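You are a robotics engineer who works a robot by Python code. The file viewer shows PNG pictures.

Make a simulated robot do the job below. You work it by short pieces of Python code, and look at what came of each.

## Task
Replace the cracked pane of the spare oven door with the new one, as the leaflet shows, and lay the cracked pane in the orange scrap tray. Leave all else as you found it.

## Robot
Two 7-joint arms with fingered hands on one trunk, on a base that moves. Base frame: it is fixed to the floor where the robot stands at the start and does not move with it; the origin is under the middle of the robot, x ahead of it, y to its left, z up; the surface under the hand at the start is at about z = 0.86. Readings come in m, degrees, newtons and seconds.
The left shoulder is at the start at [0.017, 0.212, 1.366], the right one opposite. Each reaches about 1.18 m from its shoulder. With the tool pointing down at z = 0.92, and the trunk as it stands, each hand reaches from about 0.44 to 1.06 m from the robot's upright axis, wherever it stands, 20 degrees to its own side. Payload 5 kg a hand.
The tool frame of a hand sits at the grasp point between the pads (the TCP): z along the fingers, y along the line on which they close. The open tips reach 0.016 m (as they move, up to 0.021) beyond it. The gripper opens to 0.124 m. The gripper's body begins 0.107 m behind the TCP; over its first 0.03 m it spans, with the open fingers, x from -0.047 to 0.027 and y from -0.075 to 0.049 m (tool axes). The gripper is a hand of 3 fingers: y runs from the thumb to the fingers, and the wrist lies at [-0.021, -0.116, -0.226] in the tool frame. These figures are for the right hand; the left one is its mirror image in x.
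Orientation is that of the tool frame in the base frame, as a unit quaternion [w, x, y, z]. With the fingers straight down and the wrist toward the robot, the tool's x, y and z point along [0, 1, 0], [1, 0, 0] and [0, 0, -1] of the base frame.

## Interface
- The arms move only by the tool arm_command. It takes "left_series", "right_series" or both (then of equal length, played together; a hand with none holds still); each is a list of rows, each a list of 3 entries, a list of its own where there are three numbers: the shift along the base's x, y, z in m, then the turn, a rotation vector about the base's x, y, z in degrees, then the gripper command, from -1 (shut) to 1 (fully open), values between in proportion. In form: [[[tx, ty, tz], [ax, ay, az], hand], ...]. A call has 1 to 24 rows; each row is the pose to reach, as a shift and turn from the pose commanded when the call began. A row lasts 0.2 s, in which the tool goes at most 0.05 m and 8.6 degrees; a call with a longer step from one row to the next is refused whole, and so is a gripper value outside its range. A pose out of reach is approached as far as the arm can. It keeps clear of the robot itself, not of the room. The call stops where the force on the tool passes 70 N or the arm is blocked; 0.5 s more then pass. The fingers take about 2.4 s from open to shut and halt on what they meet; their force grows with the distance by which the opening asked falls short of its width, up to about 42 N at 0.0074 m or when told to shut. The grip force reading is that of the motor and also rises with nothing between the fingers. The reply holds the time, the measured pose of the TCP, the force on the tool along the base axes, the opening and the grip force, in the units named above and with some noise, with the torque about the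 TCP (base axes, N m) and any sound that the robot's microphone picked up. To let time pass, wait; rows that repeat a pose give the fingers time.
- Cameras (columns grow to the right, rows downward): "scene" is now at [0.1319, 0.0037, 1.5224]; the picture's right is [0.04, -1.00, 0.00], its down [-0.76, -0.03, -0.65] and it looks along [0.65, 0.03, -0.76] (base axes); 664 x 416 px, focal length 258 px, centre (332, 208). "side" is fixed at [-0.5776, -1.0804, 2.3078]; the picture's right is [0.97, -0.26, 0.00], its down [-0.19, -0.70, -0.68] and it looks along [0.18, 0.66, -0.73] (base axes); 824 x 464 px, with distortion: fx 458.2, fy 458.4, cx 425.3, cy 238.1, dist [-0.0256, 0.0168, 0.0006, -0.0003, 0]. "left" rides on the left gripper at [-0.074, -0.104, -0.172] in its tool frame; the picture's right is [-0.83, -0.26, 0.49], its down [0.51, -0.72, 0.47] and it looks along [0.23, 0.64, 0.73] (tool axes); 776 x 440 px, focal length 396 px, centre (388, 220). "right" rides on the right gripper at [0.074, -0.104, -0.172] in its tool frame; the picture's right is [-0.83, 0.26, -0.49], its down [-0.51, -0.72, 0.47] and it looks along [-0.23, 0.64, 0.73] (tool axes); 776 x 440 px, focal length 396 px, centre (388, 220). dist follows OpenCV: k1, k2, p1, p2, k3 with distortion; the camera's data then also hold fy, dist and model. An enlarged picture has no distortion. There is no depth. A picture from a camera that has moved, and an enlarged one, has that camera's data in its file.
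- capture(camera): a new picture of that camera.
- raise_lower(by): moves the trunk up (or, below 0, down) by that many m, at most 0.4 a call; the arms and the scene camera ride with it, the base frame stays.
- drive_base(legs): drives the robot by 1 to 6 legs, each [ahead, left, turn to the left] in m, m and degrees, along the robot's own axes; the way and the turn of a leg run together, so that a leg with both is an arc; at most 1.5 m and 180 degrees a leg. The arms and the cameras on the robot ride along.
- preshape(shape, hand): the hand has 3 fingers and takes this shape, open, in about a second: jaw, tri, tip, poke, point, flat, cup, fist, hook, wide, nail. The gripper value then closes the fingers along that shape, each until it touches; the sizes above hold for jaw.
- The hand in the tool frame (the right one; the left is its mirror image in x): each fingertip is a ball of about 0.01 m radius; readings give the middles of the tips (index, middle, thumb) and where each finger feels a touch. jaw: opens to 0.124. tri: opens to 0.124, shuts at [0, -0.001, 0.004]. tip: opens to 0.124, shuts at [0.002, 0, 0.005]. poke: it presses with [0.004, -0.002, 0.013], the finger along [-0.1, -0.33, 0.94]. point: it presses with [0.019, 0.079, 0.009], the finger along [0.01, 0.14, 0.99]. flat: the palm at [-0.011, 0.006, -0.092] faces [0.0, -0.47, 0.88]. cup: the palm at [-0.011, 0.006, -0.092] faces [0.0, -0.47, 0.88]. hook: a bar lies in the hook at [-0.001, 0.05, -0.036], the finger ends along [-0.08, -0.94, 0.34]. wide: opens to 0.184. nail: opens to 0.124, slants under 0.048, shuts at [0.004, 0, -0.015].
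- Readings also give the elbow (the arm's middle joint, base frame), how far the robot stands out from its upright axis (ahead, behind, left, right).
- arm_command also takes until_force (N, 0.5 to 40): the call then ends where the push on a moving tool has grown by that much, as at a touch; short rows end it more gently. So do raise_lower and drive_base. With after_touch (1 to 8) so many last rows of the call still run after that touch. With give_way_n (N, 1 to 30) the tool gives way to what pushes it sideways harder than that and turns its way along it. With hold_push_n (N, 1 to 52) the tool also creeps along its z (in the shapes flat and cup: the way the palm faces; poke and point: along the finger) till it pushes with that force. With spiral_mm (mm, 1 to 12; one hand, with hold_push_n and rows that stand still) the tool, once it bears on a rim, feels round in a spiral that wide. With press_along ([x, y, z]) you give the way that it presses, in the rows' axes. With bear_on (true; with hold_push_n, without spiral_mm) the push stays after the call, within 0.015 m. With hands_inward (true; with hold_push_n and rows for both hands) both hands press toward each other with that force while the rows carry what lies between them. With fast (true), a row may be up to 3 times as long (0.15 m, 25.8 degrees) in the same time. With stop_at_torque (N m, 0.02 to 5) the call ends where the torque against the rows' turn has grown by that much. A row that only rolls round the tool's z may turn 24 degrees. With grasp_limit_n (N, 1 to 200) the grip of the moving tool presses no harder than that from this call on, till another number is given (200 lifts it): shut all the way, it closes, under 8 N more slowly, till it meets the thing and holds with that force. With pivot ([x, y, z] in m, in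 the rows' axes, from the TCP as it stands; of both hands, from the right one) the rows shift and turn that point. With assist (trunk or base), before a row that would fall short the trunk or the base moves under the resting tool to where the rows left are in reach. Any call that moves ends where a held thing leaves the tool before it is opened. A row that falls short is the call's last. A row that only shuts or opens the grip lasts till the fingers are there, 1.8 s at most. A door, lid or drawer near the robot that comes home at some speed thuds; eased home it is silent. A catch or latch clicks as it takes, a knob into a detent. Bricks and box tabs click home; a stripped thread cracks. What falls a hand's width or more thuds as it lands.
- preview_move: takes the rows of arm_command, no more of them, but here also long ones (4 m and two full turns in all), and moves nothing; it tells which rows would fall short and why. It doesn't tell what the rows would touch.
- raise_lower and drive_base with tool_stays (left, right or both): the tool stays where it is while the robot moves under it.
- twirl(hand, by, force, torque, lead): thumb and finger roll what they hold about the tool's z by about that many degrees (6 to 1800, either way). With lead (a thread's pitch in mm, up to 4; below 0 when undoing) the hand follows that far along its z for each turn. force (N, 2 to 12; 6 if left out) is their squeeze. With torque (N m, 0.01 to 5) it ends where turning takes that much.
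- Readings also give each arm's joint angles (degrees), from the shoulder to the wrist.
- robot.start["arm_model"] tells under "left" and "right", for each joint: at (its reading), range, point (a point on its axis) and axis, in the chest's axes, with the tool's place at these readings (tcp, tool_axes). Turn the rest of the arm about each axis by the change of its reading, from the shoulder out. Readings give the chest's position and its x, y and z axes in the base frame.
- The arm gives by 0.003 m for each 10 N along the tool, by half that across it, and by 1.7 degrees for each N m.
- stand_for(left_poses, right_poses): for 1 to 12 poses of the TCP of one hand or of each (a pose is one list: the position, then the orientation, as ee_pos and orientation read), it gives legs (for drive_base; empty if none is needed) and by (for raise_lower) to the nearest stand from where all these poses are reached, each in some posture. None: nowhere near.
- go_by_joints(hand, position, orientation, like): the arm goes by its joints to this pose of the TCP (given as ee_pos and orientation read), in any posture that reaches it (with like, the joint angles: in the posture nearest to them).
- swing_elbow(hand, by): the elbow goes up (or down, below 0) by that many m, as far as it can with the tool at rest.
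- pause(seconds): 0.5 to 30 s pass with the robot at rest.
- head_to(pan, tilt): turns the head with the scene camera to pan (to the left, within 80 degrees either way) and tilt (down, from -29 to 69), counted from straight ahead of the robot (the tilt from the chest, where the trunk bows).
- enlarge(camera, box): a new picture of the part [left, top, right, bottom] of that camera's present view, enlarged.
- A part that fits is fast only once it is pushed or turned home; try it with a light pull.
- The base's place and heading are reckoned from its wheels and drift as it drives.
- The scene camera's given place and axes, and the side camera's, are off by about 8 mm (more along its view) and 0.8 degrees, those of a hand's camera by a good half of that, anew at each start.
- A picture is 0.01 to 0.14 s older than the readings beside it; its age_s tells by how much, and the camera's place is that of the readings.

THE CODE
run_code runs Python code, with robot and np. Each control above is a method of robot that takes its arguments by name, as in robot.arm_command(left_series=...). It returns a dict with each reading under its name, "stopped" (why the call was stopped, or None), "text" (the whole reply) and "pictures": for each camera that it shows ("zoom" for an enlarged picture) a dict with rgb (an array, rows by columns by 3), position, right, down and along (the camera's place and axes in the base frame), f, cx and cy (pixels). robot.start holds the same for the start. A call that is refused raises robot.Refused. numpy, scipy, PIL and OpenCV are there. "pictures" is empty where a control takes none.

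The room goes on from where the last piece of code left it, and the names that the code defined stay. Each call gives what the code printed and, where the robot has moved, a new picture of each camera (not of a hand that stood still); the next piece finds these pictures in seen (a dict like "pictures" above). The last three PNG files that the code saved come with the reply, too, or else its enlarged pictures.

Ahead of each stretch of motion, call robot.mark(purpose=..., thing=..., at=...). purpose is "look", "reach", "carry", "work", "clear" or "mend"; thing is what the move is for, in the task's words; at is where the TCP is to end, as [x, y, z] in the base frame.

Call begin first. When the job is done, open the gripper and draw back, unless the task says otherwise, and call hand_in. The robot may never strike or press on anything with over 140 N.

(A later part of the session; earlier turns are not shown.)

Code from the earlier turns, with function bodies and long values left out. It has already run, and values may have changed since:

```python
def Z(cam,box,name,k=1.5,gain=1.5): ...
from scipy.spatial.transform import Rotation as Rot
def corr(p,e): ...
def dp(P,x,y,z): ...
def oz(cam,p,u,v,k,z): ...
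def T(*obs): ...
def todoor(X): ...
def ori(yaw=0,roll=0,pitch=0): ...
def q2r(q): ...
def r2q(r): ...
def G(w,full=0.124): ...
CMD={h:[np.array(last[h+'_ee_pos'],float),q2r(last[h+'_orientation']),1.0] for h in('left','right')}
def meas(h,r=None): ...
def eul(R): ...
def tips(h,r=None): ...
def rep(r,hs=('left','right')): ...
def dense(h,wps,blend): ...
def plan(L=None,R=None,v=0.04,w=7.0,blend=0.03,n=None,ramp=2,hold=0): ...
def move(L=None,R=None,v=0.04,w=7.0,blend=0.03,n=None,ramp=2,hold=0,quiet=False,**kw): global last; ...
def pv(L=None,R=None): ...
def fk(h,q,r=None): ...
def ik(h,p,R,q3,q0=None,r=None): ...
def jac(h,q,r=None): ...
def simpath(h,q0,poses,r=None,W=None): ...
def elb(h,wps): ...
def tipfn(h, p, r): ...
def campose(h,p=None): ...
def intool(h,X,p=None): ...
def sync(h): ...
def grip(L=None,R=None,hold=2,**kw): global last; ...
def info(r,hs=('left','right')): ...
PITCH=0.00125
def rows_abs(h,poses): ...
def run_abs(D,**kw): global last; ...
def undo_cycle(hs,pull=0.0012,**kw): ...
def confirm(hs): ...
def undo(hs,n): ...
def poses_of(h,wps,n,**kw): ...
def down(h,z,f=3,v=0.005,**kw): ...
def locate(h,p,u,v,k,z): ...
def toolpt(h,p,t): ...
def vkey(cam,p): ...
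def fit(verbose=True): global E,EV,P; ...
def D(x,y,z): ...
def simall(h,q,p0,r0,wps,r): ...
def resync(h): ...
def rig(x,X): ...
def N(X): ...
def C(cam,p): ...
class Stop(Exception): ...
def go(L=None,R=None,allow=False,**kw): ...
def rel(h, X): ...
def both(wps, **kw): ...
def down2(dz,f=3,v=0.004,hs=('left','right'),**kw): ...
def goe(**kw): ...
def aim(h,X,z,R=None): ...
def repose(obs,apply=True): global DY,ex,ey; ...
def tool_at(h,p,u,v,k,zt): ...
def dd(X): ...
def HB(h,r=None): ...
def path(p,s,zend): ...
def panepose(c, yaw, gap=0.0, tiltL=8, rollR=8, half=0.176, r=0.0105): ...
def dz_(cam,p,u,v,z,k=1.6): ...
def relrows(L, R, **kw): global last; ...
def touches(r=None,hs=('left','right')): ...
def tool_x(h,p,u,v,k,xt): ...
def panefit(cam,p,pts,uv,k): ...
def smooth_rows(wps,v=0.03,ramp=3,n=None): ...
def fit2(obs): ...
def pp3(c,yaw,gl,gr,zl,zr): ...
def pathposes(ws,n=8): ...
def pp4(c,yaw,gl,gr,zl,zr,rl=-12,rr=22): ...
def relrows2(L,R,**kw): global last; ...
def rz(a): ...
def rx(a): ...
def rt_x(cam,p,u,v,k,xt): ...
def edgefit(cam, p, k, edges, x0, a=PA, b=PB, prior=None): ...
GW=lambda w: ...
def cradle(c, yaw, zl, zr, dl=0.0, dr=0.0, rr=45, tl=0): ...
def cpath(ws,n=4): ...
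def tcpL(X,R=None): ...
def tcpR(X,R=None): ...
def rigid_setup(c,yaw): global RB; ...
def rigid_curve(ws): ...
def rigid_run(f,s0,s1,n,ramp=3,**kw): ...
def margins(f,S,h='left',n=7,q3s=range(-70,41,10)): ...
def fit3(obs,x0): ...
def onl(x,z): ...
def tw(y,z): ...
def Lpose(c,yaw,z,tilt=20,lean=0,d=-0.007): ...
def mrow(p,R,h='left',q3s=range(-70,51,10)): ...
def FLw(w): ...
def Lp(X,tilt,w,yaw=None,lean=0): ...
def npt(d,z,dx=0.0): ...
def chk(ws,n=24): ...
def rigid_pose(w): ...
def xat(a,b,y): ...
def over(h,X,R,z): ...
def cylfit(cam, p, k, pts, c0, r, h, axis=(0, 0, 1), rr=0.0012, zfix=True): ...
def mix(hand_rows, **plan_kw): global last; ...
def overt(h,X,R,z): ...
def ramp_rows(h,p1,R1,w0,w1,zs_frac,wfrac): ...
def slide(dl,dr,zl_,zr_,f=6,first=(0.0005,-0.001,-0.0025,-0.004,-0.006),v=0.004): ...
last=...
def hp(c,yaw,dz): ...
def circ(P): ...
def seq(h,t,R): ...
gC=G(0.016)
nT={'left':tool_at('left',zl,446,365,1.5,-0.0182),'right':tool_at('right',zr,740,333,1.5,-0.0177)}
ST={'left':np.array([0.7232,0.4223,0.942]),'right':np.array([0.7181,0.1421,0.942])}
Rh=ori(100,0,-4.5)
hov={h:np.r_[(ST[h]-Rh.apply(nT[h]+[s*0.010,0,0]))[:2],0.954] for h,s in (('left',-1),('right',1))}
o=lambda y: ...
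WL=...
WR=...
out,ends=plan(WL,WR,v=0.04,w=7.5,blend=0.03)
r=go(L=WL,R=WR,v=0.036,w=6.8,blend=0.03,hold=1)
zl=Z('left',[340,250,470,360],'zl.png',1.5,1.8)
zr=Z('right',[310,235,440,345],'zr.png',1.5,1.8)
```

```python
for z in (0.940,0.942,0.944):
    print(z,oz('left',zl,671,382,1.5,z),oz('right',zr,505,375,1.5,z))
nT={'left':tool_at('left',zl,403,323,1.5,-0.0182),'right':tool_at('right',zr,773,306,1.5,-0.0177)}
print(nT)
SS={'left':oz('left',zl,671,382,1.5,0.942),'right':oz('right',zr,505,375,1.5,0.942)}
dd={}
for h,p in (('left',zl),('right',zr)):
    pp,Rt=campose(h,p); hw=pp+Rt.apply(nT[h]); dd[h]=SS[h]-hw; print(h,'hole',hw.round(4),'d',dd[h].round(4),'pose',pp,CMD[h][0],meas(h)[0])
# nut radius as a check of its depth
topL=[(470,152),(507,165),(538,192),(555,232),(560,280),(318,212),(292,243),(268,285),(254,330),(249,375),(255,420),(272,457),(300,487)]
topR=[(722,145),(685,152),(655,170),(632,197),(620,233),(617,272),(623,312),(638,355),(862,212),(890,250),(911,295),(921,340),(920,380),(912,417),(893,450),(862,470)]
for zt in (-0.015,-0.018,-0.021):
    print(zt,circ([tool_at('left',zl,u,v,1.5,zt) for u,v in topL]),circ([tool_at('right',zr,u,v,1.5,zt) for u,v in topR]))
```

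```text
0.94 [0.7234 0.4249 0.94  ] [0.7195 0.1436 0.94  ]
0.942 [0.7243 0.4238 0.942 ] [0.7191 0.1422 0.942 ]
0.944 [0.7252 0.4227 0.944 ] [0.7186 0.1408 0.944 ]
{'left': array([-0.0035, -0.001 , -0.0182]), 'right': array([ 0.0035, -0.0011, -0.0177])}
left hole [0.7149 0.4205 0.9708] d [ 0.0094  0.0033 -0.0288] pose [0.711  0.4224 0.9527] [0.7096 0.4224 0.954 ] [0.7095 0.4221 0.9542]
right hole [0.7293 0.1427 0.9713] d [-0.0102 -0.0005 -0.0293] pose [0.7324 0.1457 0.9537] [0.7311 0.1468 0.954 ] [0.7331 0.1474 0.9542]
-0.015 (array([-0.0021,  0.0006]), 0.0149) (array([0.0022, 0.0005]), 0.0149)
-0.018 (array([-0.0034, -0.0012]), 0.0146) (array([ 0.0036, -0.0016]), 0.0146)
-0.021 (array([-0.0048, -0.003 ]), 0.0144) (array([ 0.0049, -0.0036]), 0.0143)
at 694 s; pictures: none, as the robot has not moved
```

```python
dd={'left':np.array([0.0093,0.0034,0]),'right':np.array([-0.0102,-0.0005,0])}
cxy={h:CMD[h][0][:2]+dd[h][:2] for h in dd}
robot.mark(purpose='carry',thing='knurled nuts',at=list(np.r_[cxy['right'],0.928].round(4)))
r=run_abs({h:[(np.r_[CMD[h][0][:2]+dd[h][:2]*a,z],Rh,gC) for a,z in ((0.35,0.9525),(0.8,0.949),(1,0.945),(1,0.942))] for h in dd}); info(r)
zl=Z('left',[340,250,470,360],'zl.png',1.5,1.8)
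zr=Z('right',[310,235,440,345],'zr.png',1.5,1.8)
```

```text
left [0.7201 0.4257 0.9409] [99.98  0.04 -4.65] F [-0.5, 0.4, -0.4] T [0.03, 0.0, 0.0] w 0.0215 gf 11.0 idx [-0.0048  0.019  -0.0137] th [-0.0031 -0.0234 -0.0162] elb [0.3  0.22 1.03]
  right [0.7217 0.1466 0.9408] [99.88 -0.1  -4.4 ] F [-0.2, -0.3, 0.0] T [0.01, -0.01, -0.03] w 0.0227 gf 11.2 idx [ 0.0058  0.0202 -0.0135] th [ 0.0026 -0.0239 -0.0172] elb [ 0.46 -0.29  1.22]
   > left_touch: [[-0.005, 0.0132, -0.0153], -, [-0.0033, -0.0164, -0.0155]]
   > right_touch: [[0.0049, 0.0123, -0.0148], -, [0.0025, -0.016, -0.0159]]
at 696 s; pictures: scene, right, left, side, zl.png, zr.png
```

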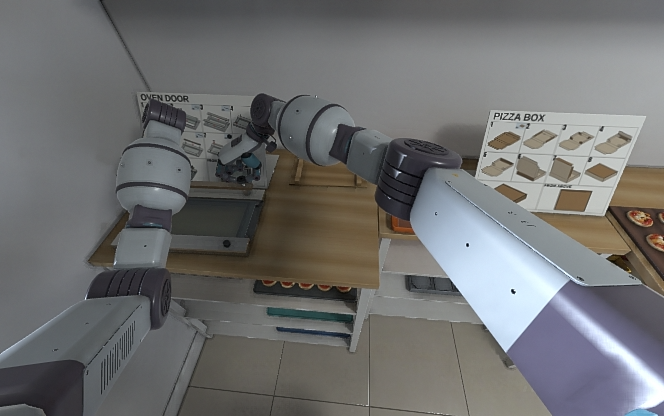

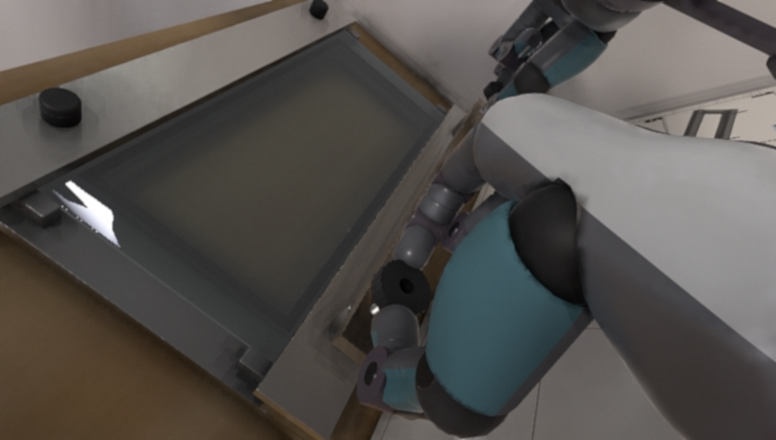

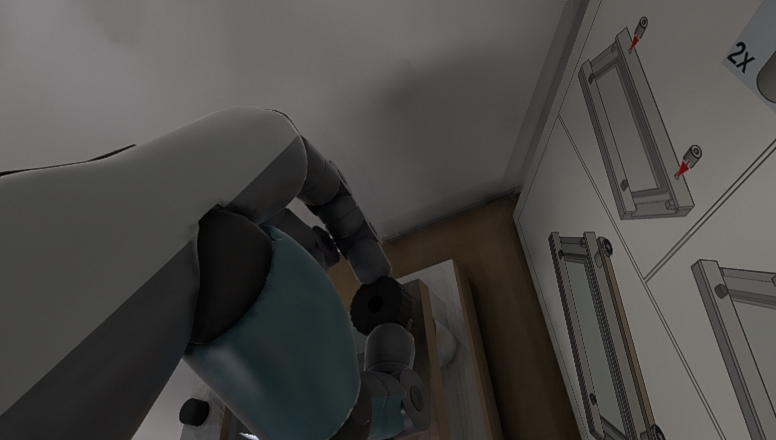

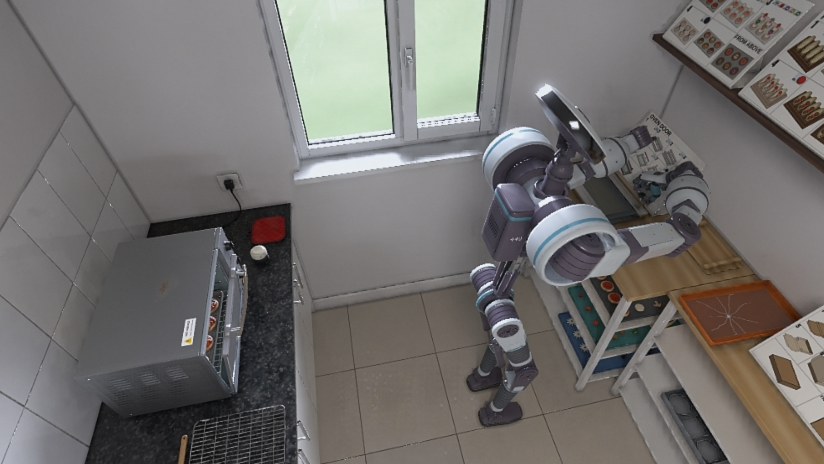

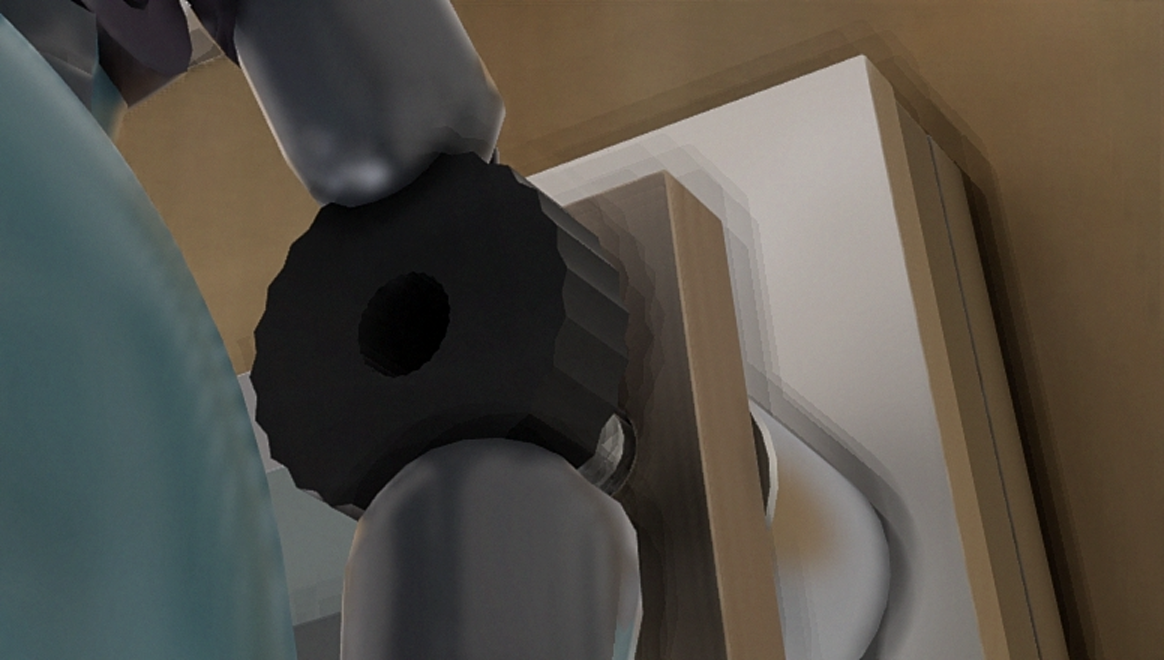

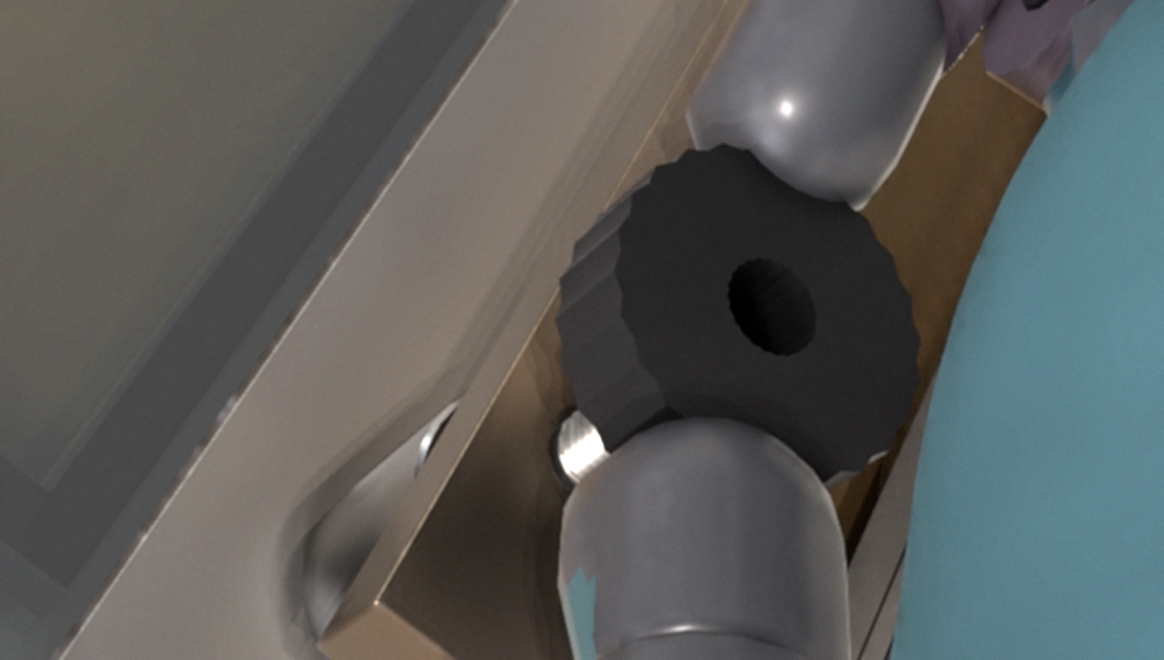

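```python
for h,p in (('left',zl),('right',zr)):
    pp,Rt=campose(h,p); print(h,(SS[h]-pp-Rt.apply(nT[h])).round(4))
r=down2(0.017,f=2.5,v=0.002)
zl=Z('left',[340,250,470,360],'zl.png',1.5,1.8)
zr=Z('right',[310,235,440,345],'zr.png',1.5,1.8)
```

```text
left [ 0.0003 -0.0001 -0.0169]
right [ 0.0004 -0.0014 -0.0164]
down: stopped in row 4 (right hand): the force on the tool changed by as much as 
  left [0.7188 0.4249 0.9388] [99.99  0.08 -4.65] F [-0.7, -0.6, 0.4] T [-0.05, 0.0, -0.01] w 0.0211 gf 10.9 idx [-0.0058  0.0186 -0.0155] th [-0.004  -0.0249 -0.0154] elb [0.3  0.21 1.03]
  right [0.7221 0.1461 0.9403] [99.83 -0.13 -4.37] F [0.2, -0.3, 2.5] T [0.01, -0.02, 0.01] w 0.023 gf 10.7 idx [ 0.0053  0.0194 -0.0152] th [ 0.0043 -0.0238 -0.0169] elb [ 0.46 -0.29  1.22]
   > left_touch: [[-0.0051, 0.0121, -0.0143], -, [-0.0034, -0.0165, -0.0149]]
   > right_touch: [[0.0059, 0.0131, -0.0147], -, [0.0031, -0.0162, -0.0158]]
at 697 s; pictures: scene, side, zl.png, zr.png
```

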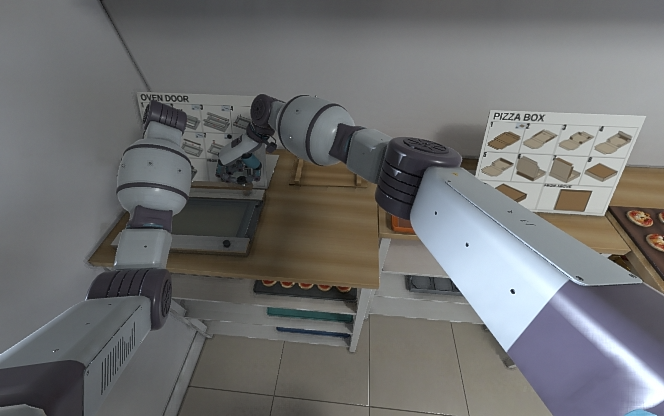

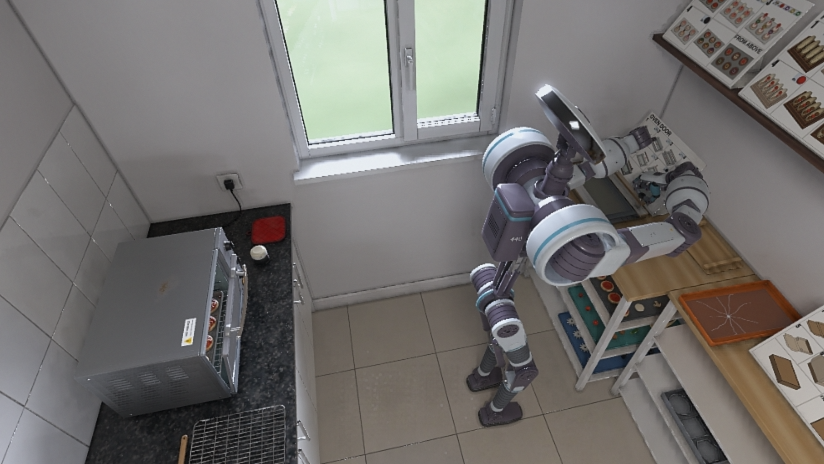

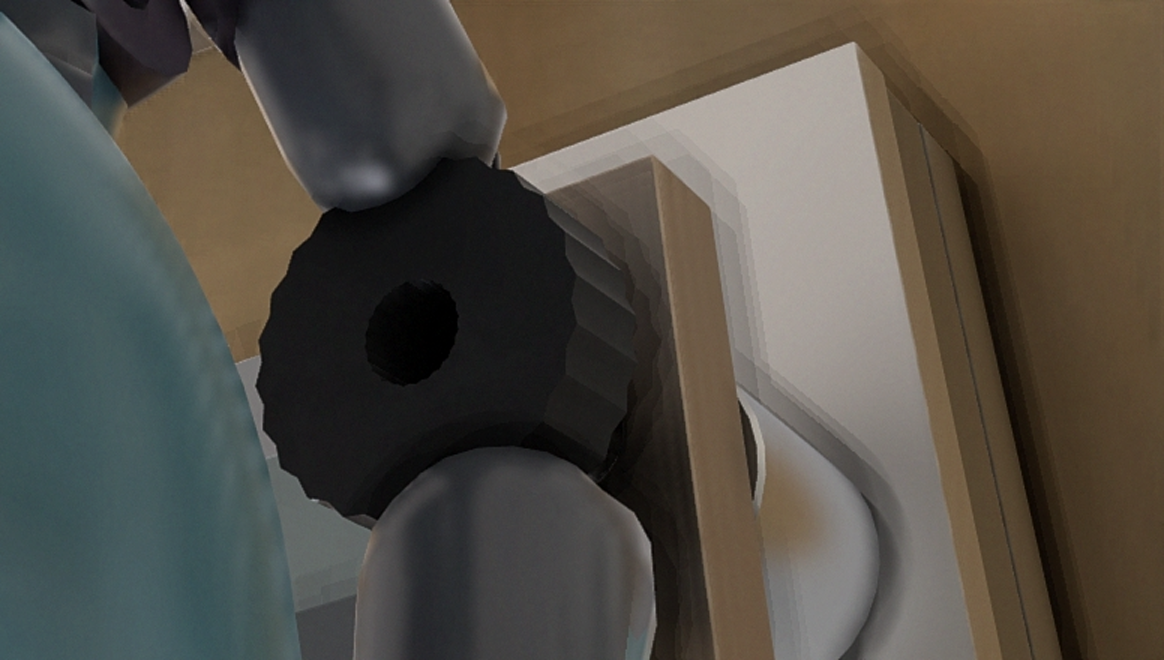

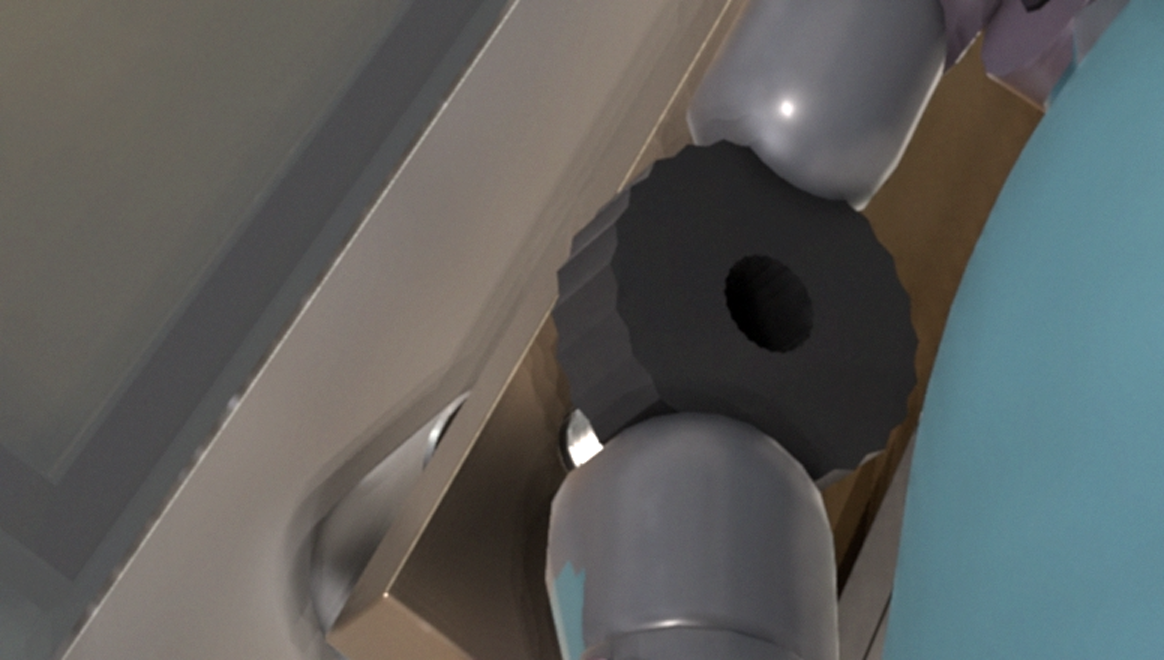

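```python
print(CMD['left'][0],CMD['right'][0])
r=slide([0.0002,-0.0004,0],[0.0002,-0.0013,0],0.925,0.925,f=4,first=(0.001,0.0,-0.0015,-0.003,-0.005),v=0.002)
zl=Z('left',[340,250,470,360],'zl.png',1.5,1.8)
zr=Z('right',[330,235,460,345],'zr.png',1.5,1.8)
```

```text
[0.7189 0.4258 0.9386] [0.7209 0.1463 0.9398]
STOPPED stopped in row 10 (left hand): the force on the tool changed by as much as was asked; the commanded pose now lies on the row's line, as far along as the tool got
  left [0.7196 0.4252 0.9292] [100.02  -0.08  -4.45] F [-0.6, -0.9, 2.2] T [-0.03, -0.04, -0.01] w 0.0218 gf 11.2 idx [-0.0058  0.0186 -0.0155] th [-0.0047 -0.0237 -0.0163] elb [0.3  0.21 1.03]
  right [0.7213 0.1453 0.9293] [99.82 -0.04 -4.32] F [2.7, 1.1, 2.2] T [-0.07, 0.04, -0.02] w 0.0224 gf 10.9 idx [ 0.0053  0.0194 -0.0152] th [ 0.0033 -0.0237 -0.0176] elb [ 0.46 -0.29  1.22]
   > left_touch: [[-0.005, 0.0128, -0.0147], -, [-0.0049, -0.0161, -0.0156]]
   > right_touch: [[0.0046, 0.0128, -0.0157], -, [0.0025, -0.0158, -0.0163]]
   > stopped in row 10 (left hand): the force on the tool changed by as much as was asked; the commanded pose now lies on the row's line, as far along as the tool got
at 700 s; pictures: scene, right, left, side, zl.png, zr.png
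```

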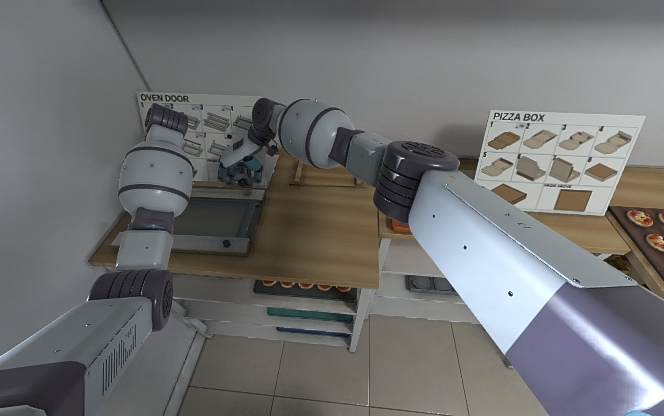

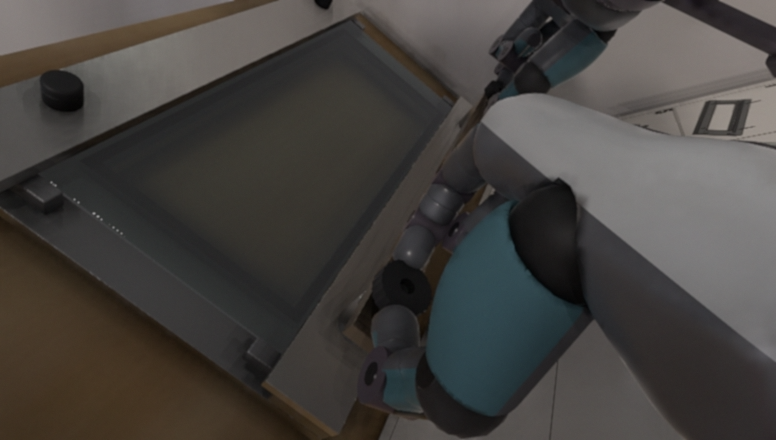

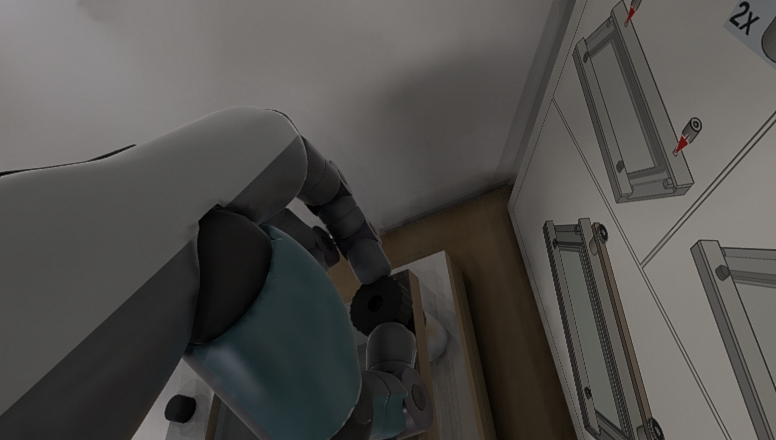

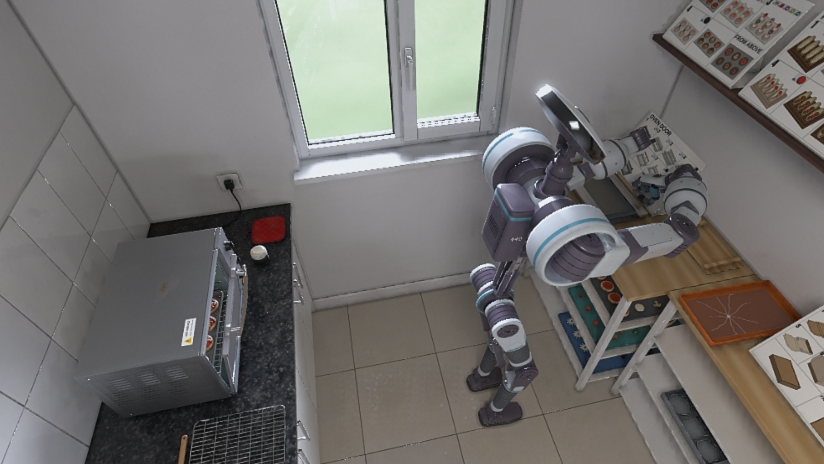

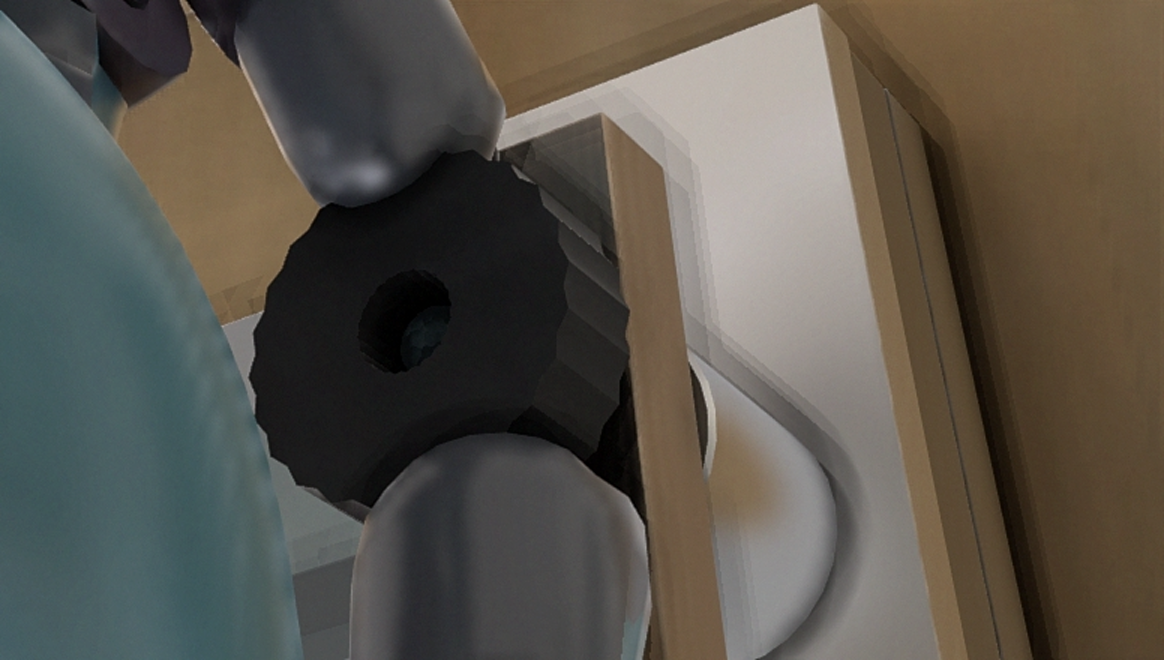

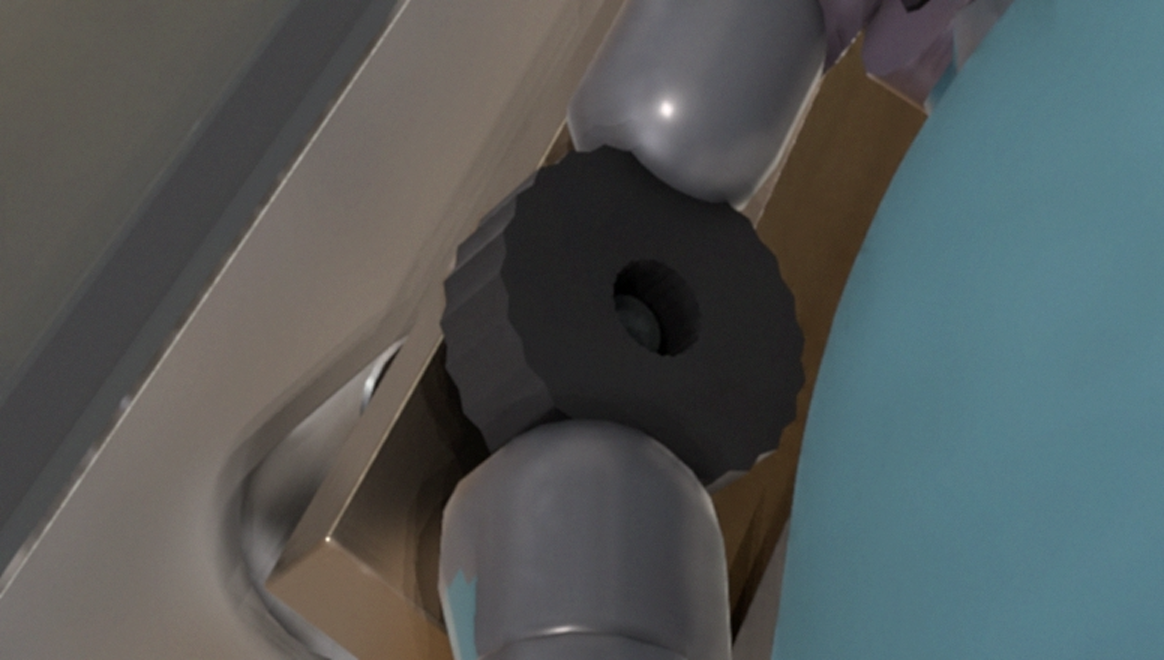

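```python
TS={}
for h in ('left','right'):
    F=np.array(last[h+'_force'])
    c1=(CMD[h][0]+Rh.apply(nT[h]))[:2]+F[:2]*0.00012
    TS[h]={'c1':c1,'c0':ST[h][:2].copy(),'z':CMD[h][0][2]-0.0005,'deg':0}
print(TS)
def tcp_for(h,c,R,z,n=None): return np.r_[c-R.apply(nT[h] if n is None else n)[:2],z]
N=15
sp=np.array([min(1,(i+1)/2.5,(N-i)/2.5) for i in range(N)]); ts=np.cumsum(sp)/sp.sum()
D={}
for h,s in TS.items():
    ps=[]
    for t in ts:
        R_=ori(100-105*t,0,-4.5); ps.append((tcp_for(h,s['c1']+(s['c0']-s['c1'])*t,R_,s['z']-0.00036*t),R_,gC))
    D[h]=ps+[ps[-1]]*2
print(np.diff(ts).max()*105)
robot.mark(purpose='work',thing='knurled nuts',at=list(D['right'][-1][0].round(4)))
r=run_abs(D,stop_at_torque=0.25); info(r)
for h in TS: TS[h]['z']-=0.00036; TS[h]['deg']+=105
zl=Z('left',[340,250,470,360],'zl.png',1.5,1.8)
zr=Z('right',[330,235,460,345],'zr.png',1.5,1.8)
```

```text
{'left': {'c1': array([0.7229, 0.4235]), 'c0': array([0.7232, 0.4223]), 'z': np.float64(0.9294449636968842), 'deg': 0}, 'right': {'c1': array([0.7184, 0.1421]), 'c0': array([0.7181, 0.1421]), 'z': np.float64(0.9287361537509559), 'deg': 0}}
7.835820895522399
  left [0.7261 0.4259 0.9291] [-5.06 -0.08 -4.57] F [-1.98, 0.68, 2.12] T [-0.04, 0.0, 0.01] w 0.0218 gf 11.1 idx [-0.0058  0.0186 -0.0155] th [-0.0034 -0.0242 -0.0164] elb [0.17 0.37 1.07]
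  right [0.72   0.1383 0.928 ] [-4.98  0.07 -4.32] F [0.43, -1.03, 2.33] T [0.03, 0.04, 0.02] w 0.0227 gf 11.2 idx [ 0.0053  0.0194 -0.0152] th [ 0.0043 -0.0231 -0.0164] elb [ 0.45 -0.28  1.2 ]
   > left_touch: [[-0.0052, 0.0124, -0.0152], -, [-0.0037, -0.0157, -0.0161]]
   > right_touch: [[0.0047, 0.0128, -0.0151], -, [0.0024, -0.016, -0.0159]]
at 703 s; pictures: scene, right, left, side, zl.png, zr.png
```

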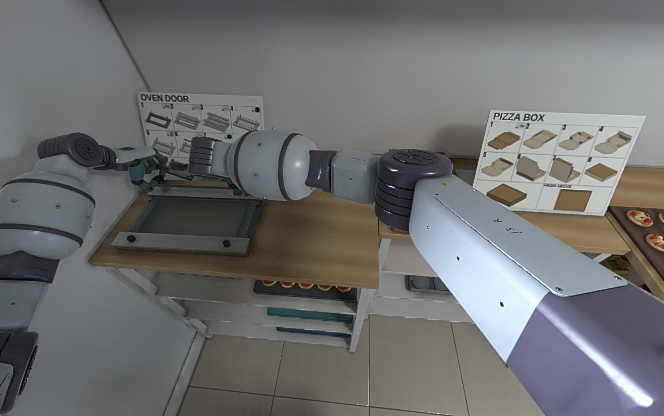

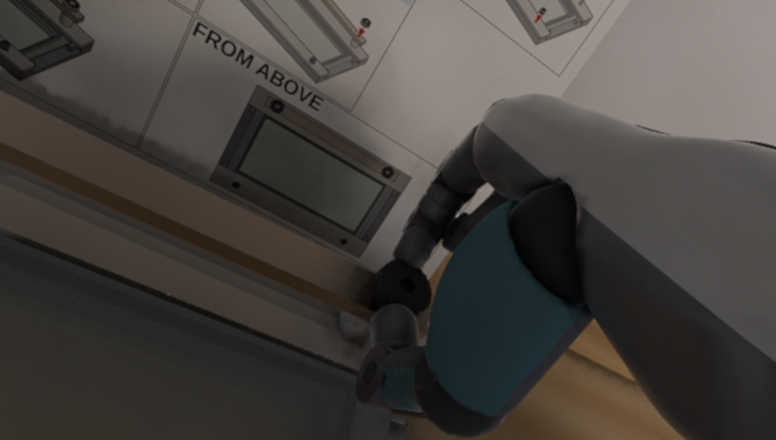

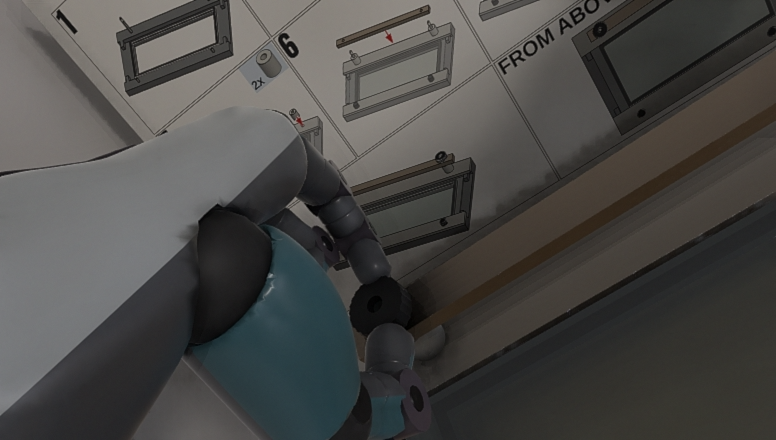

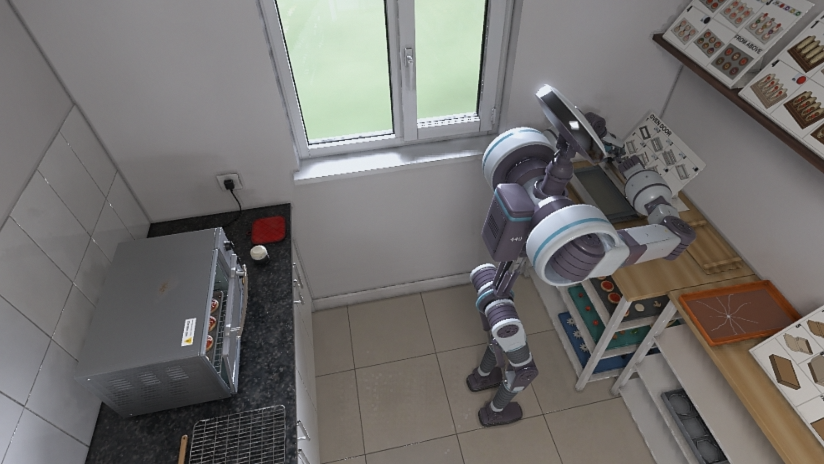

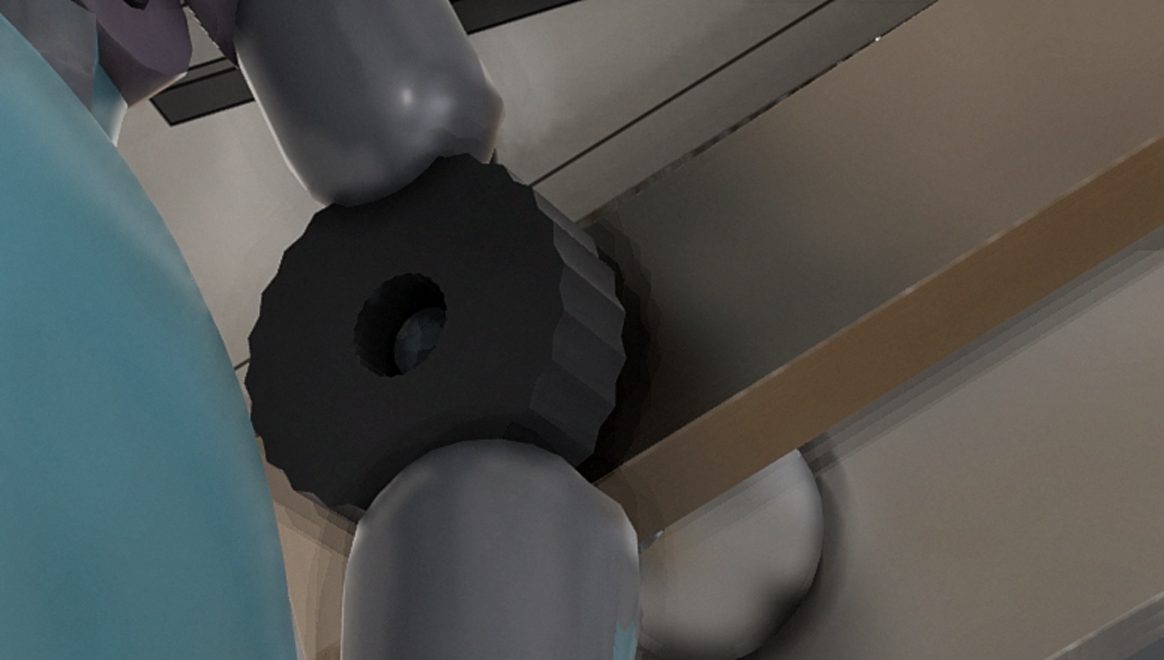

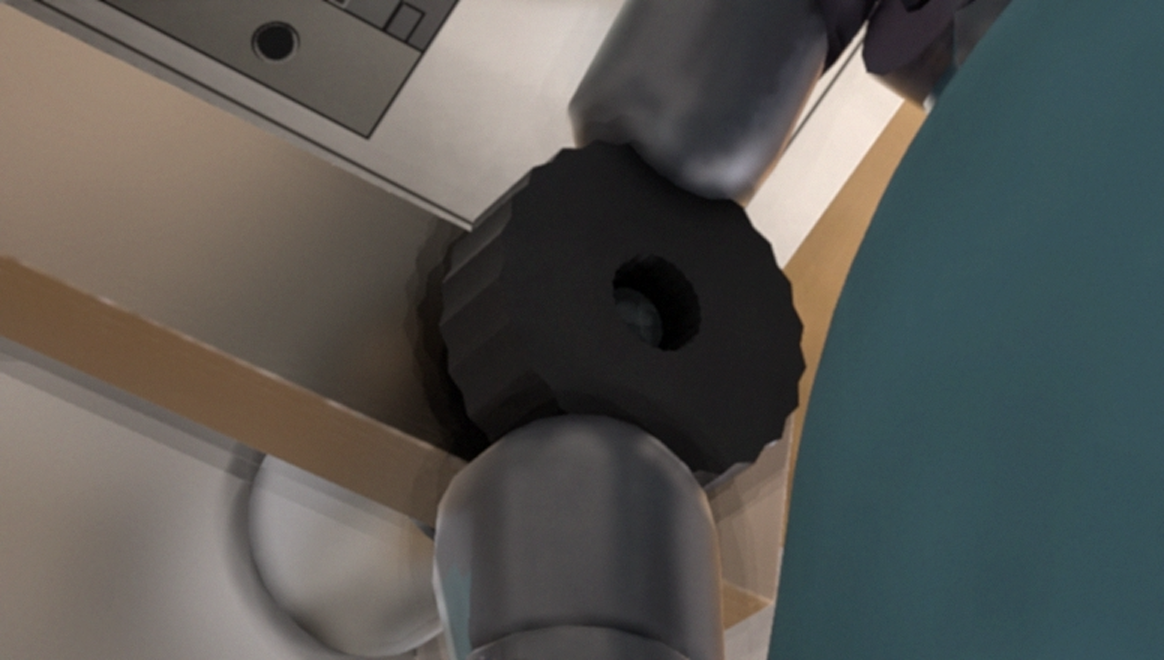

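```python
n0={'left':np.array([-0.004,-0.0016,0]),'right':np.array([0.004,-0.0016,0])}
for h,s in TS.items():
    F=np.array(last[h+'_mean force']); s['c0']=s['c0']+F[:2]*0.00015; s['z']=s['z']-0.0008
ZMIN={'left':0.9258,'right':0.9258}
gO=G(0.04); gC=G(0.018)
def back_rows(h,first=False,ytop=100):
    s=TS[h]; p0,r0,_=CMD[h]; y=eul(r0)[0]; z=max(s['z'],ZMIN[h]); ps=[(p0,r0,gO)]
    cen=lambda yy: s['c0']+(s['c1']-s['c0'])*(yy+5)/105
    if first:
        for yy,pp in ((y+4,-2.5),(y+11.5,0)):
            R_=ori(yy,0,pp); ps.append((tcp_for(h,cen(yy),R_,z,n0[h]+[0,0,-0.0155]),R_,gO))
        y=y+11.5; T_=(0.2,0.44,0.68,0.89,1.0)
    else:
        T_=(0.16,0.375,0.59,0.805,0.95,1.0) if ytop-y>75 else (0.2,0.5,0.8,1.0)
    for t in T_:
        yy=y+(ytop-y)*t; R_=ori(yy); ps.append((tcp_for(h,cen(yy),R_,z,n0[h]),R_,gO))
    ps.append((ps[-1][0],ps[-1][1],gC)); return ps
def turn_rows(h,T_=(0.08,0.23,0.40,0.58,0.76,0.91,1.0),y1=100,y0=-5,push=0.0003):
    s=TS[h]; z=max(s['z'],ZMIN[h]); ps=[]
    cen=lambda yy: s['c0']+(s['c1']-s['c0'])*(yy+5)/105
    for t in T_:
        yy=y1+(y0-y1)*t; R_=ori(yy); ps.append((tcp_for(h,cen(yy),R_,z-(PITCH*(y1-y0)/360+push)*t,n0[h]),R_,gC))
    return ps
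def tight_cycle(hs=('left','right'),first=False):
    r=run_abs({h:back_rows(h,first)+turn_rows(h) for h in hs})
    for h in hs:
        s=TS[h]; s['z']-=PITCH*105/360; s['deg']+=105
        F=np.array(r[h+'_force']); s['c0']=s['c0']+np.clip(F[:2]*0.00008,-0.0004,0.0004)
        print(h[0],s['deg'],'F',F,'Tz',r[h+'_wrist_torque'][2],'w',r[h+'_grip_width'],'c0',s['c0'],'z %.4f'%s['z'],'elb',np.round(r[h+'_elbow'],2),r.get(h+'_touch'))
    print('   ',r['clock'],r['stopped'],[l for l in r['text'].split('\n') if 'leant' in l or 'sound' in l or 'heard' in l or 'short' in l])
    return r
r=tight_cycle(first=True)
zl=Z('left',[340,250,470,360],'zl.png',1.5,1.8)
zr=Z('right',[330,235,460,345],'zr.png',1.5,1.8)
```

```text
l 210 F [-0.4  3.3  2. ] Tz 0.02 w 0.0213 c0 [0.7229 0.4227] z 0.9279 elb [0.19 0.37 1.07] [[-0.0051, 0.0134, -0.0138], None, [-0.0035, -0.0157, -0.0168]]
r 210 F [-0.4 -1.8  0.8] Tz 0.04 w 0.0222 c0 [0.7181 0.1418] z 0.9272 elb [ 0.45 -0.29  1.2 ] [[0.0032, 0.0129, -0.0148], None, [0.0029, -0.0141, -0.0152]]
    709.5 None []
at 709 s; pictures: scene, right, left, side, zl.png, zr.png
```

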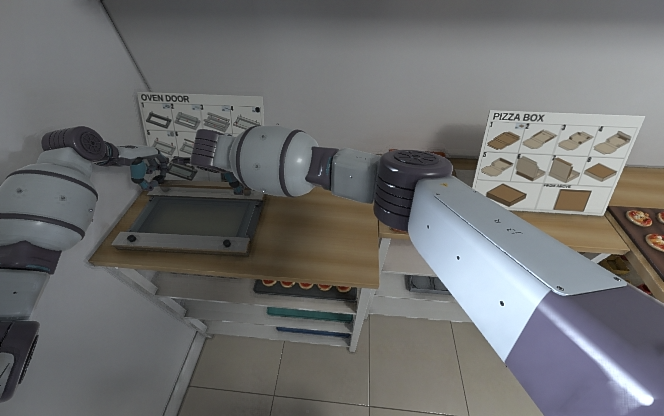

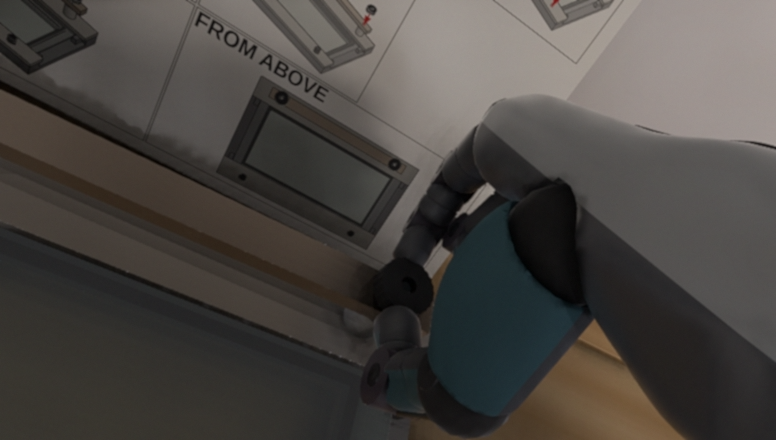

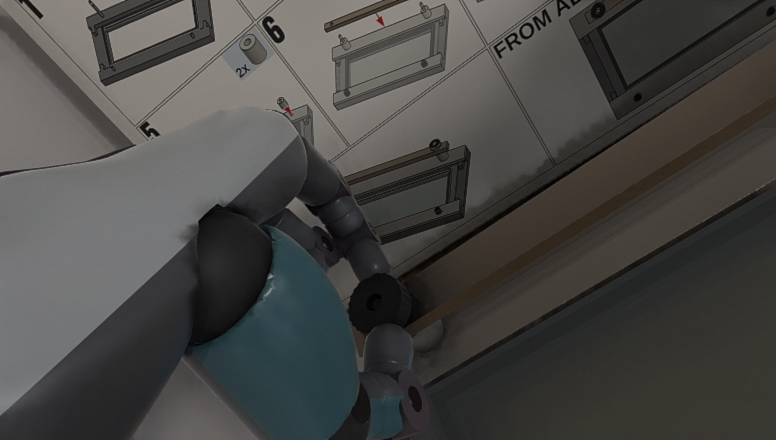

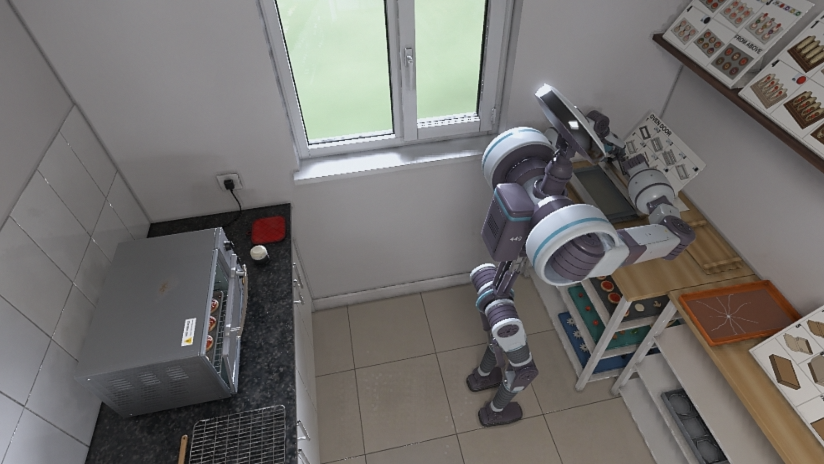

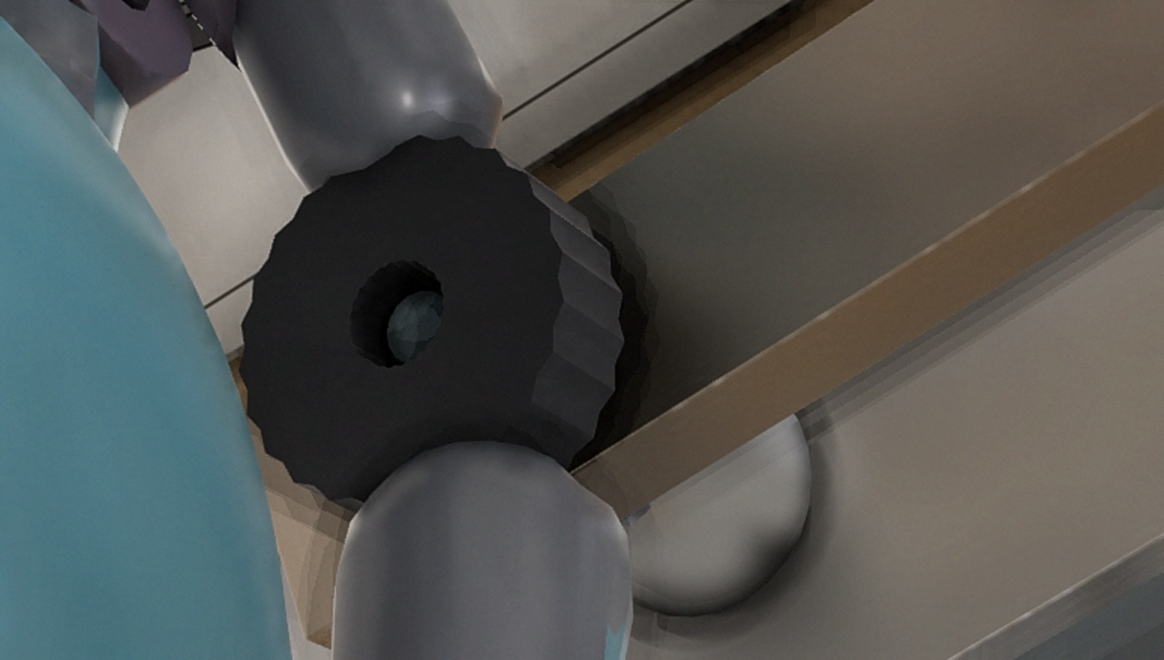

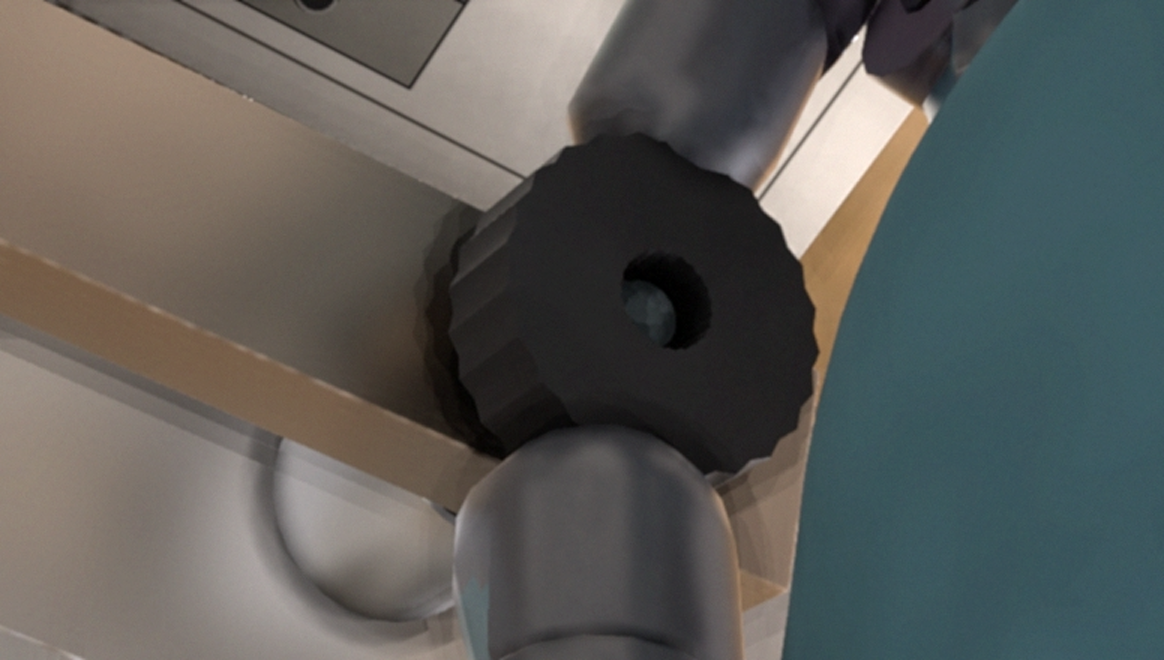

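```python
for i in range(4):
    r=tight_cycle()
    if r['stopped'] or max(abs(r[h+'_wrist_torque'][2]) for h in TS)>0.12 or max(np.abs(r[h+'_force']).max() for h in TS)>7: break
zl=Z('left',[340,250,470,360],'zl.png',1.5,1.8)
zr=Z('right',[330,235,460,345],'zr.png',1.5,1.8)
```

```text
l 315 F [-0.7  0.1  2.3] Tz 0.02 w 0.023 c0 [0.7228 0.4227] z 0.9276 elb [0.18 0.37 1.08] [[-0.0053, 0.0132, -0.0149], None, [-0.0028, -0.0147, -0.017]]
r 315 F [-3.1 -0.8  0.3] Tz 0.05 w 0.022 c0 [0.7179 0.1417] z 0.9268 elb [ 0.45 -0.29  1.2 ] [[0.0041, 0.0138, -0.0148], None, [0.0034, -0.0148, -0.0162]]
    715.5 None []
l 420 F [-2.6  0.2  0.5] Tz 0.01 w 0.0245 c0 [0.7226 0.4227] z 0.9272 elb [0.18 0.37 1.08] [[-0.0053, 0.0141, -0.0155], None, [-0.003, -0.0142, -0.0175]]
r 420 F [-0.2  0.3  1.5] Tz 0.03 w 0.0241 c0 [0.7179 0.1418] z 0.9265 elb [ 0.45 -0.29  1.2 ] [[0.0032, 0.0126, -0.0149], None, [0.0043, -0.0166, -0.0182]]
    722.2 None []
l 525 F [-0.4 -0.1  0.8] Tz 0.01 w 0.0183 c0 [0.7226 0.4227] z 0.9268 elb [0.2  0.32 1.03] [None, None, [0.0064, -0.0154, -0.0152]]
r 525 F [-2.3 -0.5  0.8] Tz 0.04 w 0.0278 c0 [0.7177 0.1417] z 0.9261 elb [ 0.46 -0.35  1.21] [[0.0068, 0.0138, -0.0151], None, [0.0059, -0.0118, -0.0179]]
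    728.2 stopped in row 13 (right hand): the held thing left the tool; the commanded pose is now the measured one []
at 728 s; pictures: scene, right, left, side, zl.png, zr.png
```

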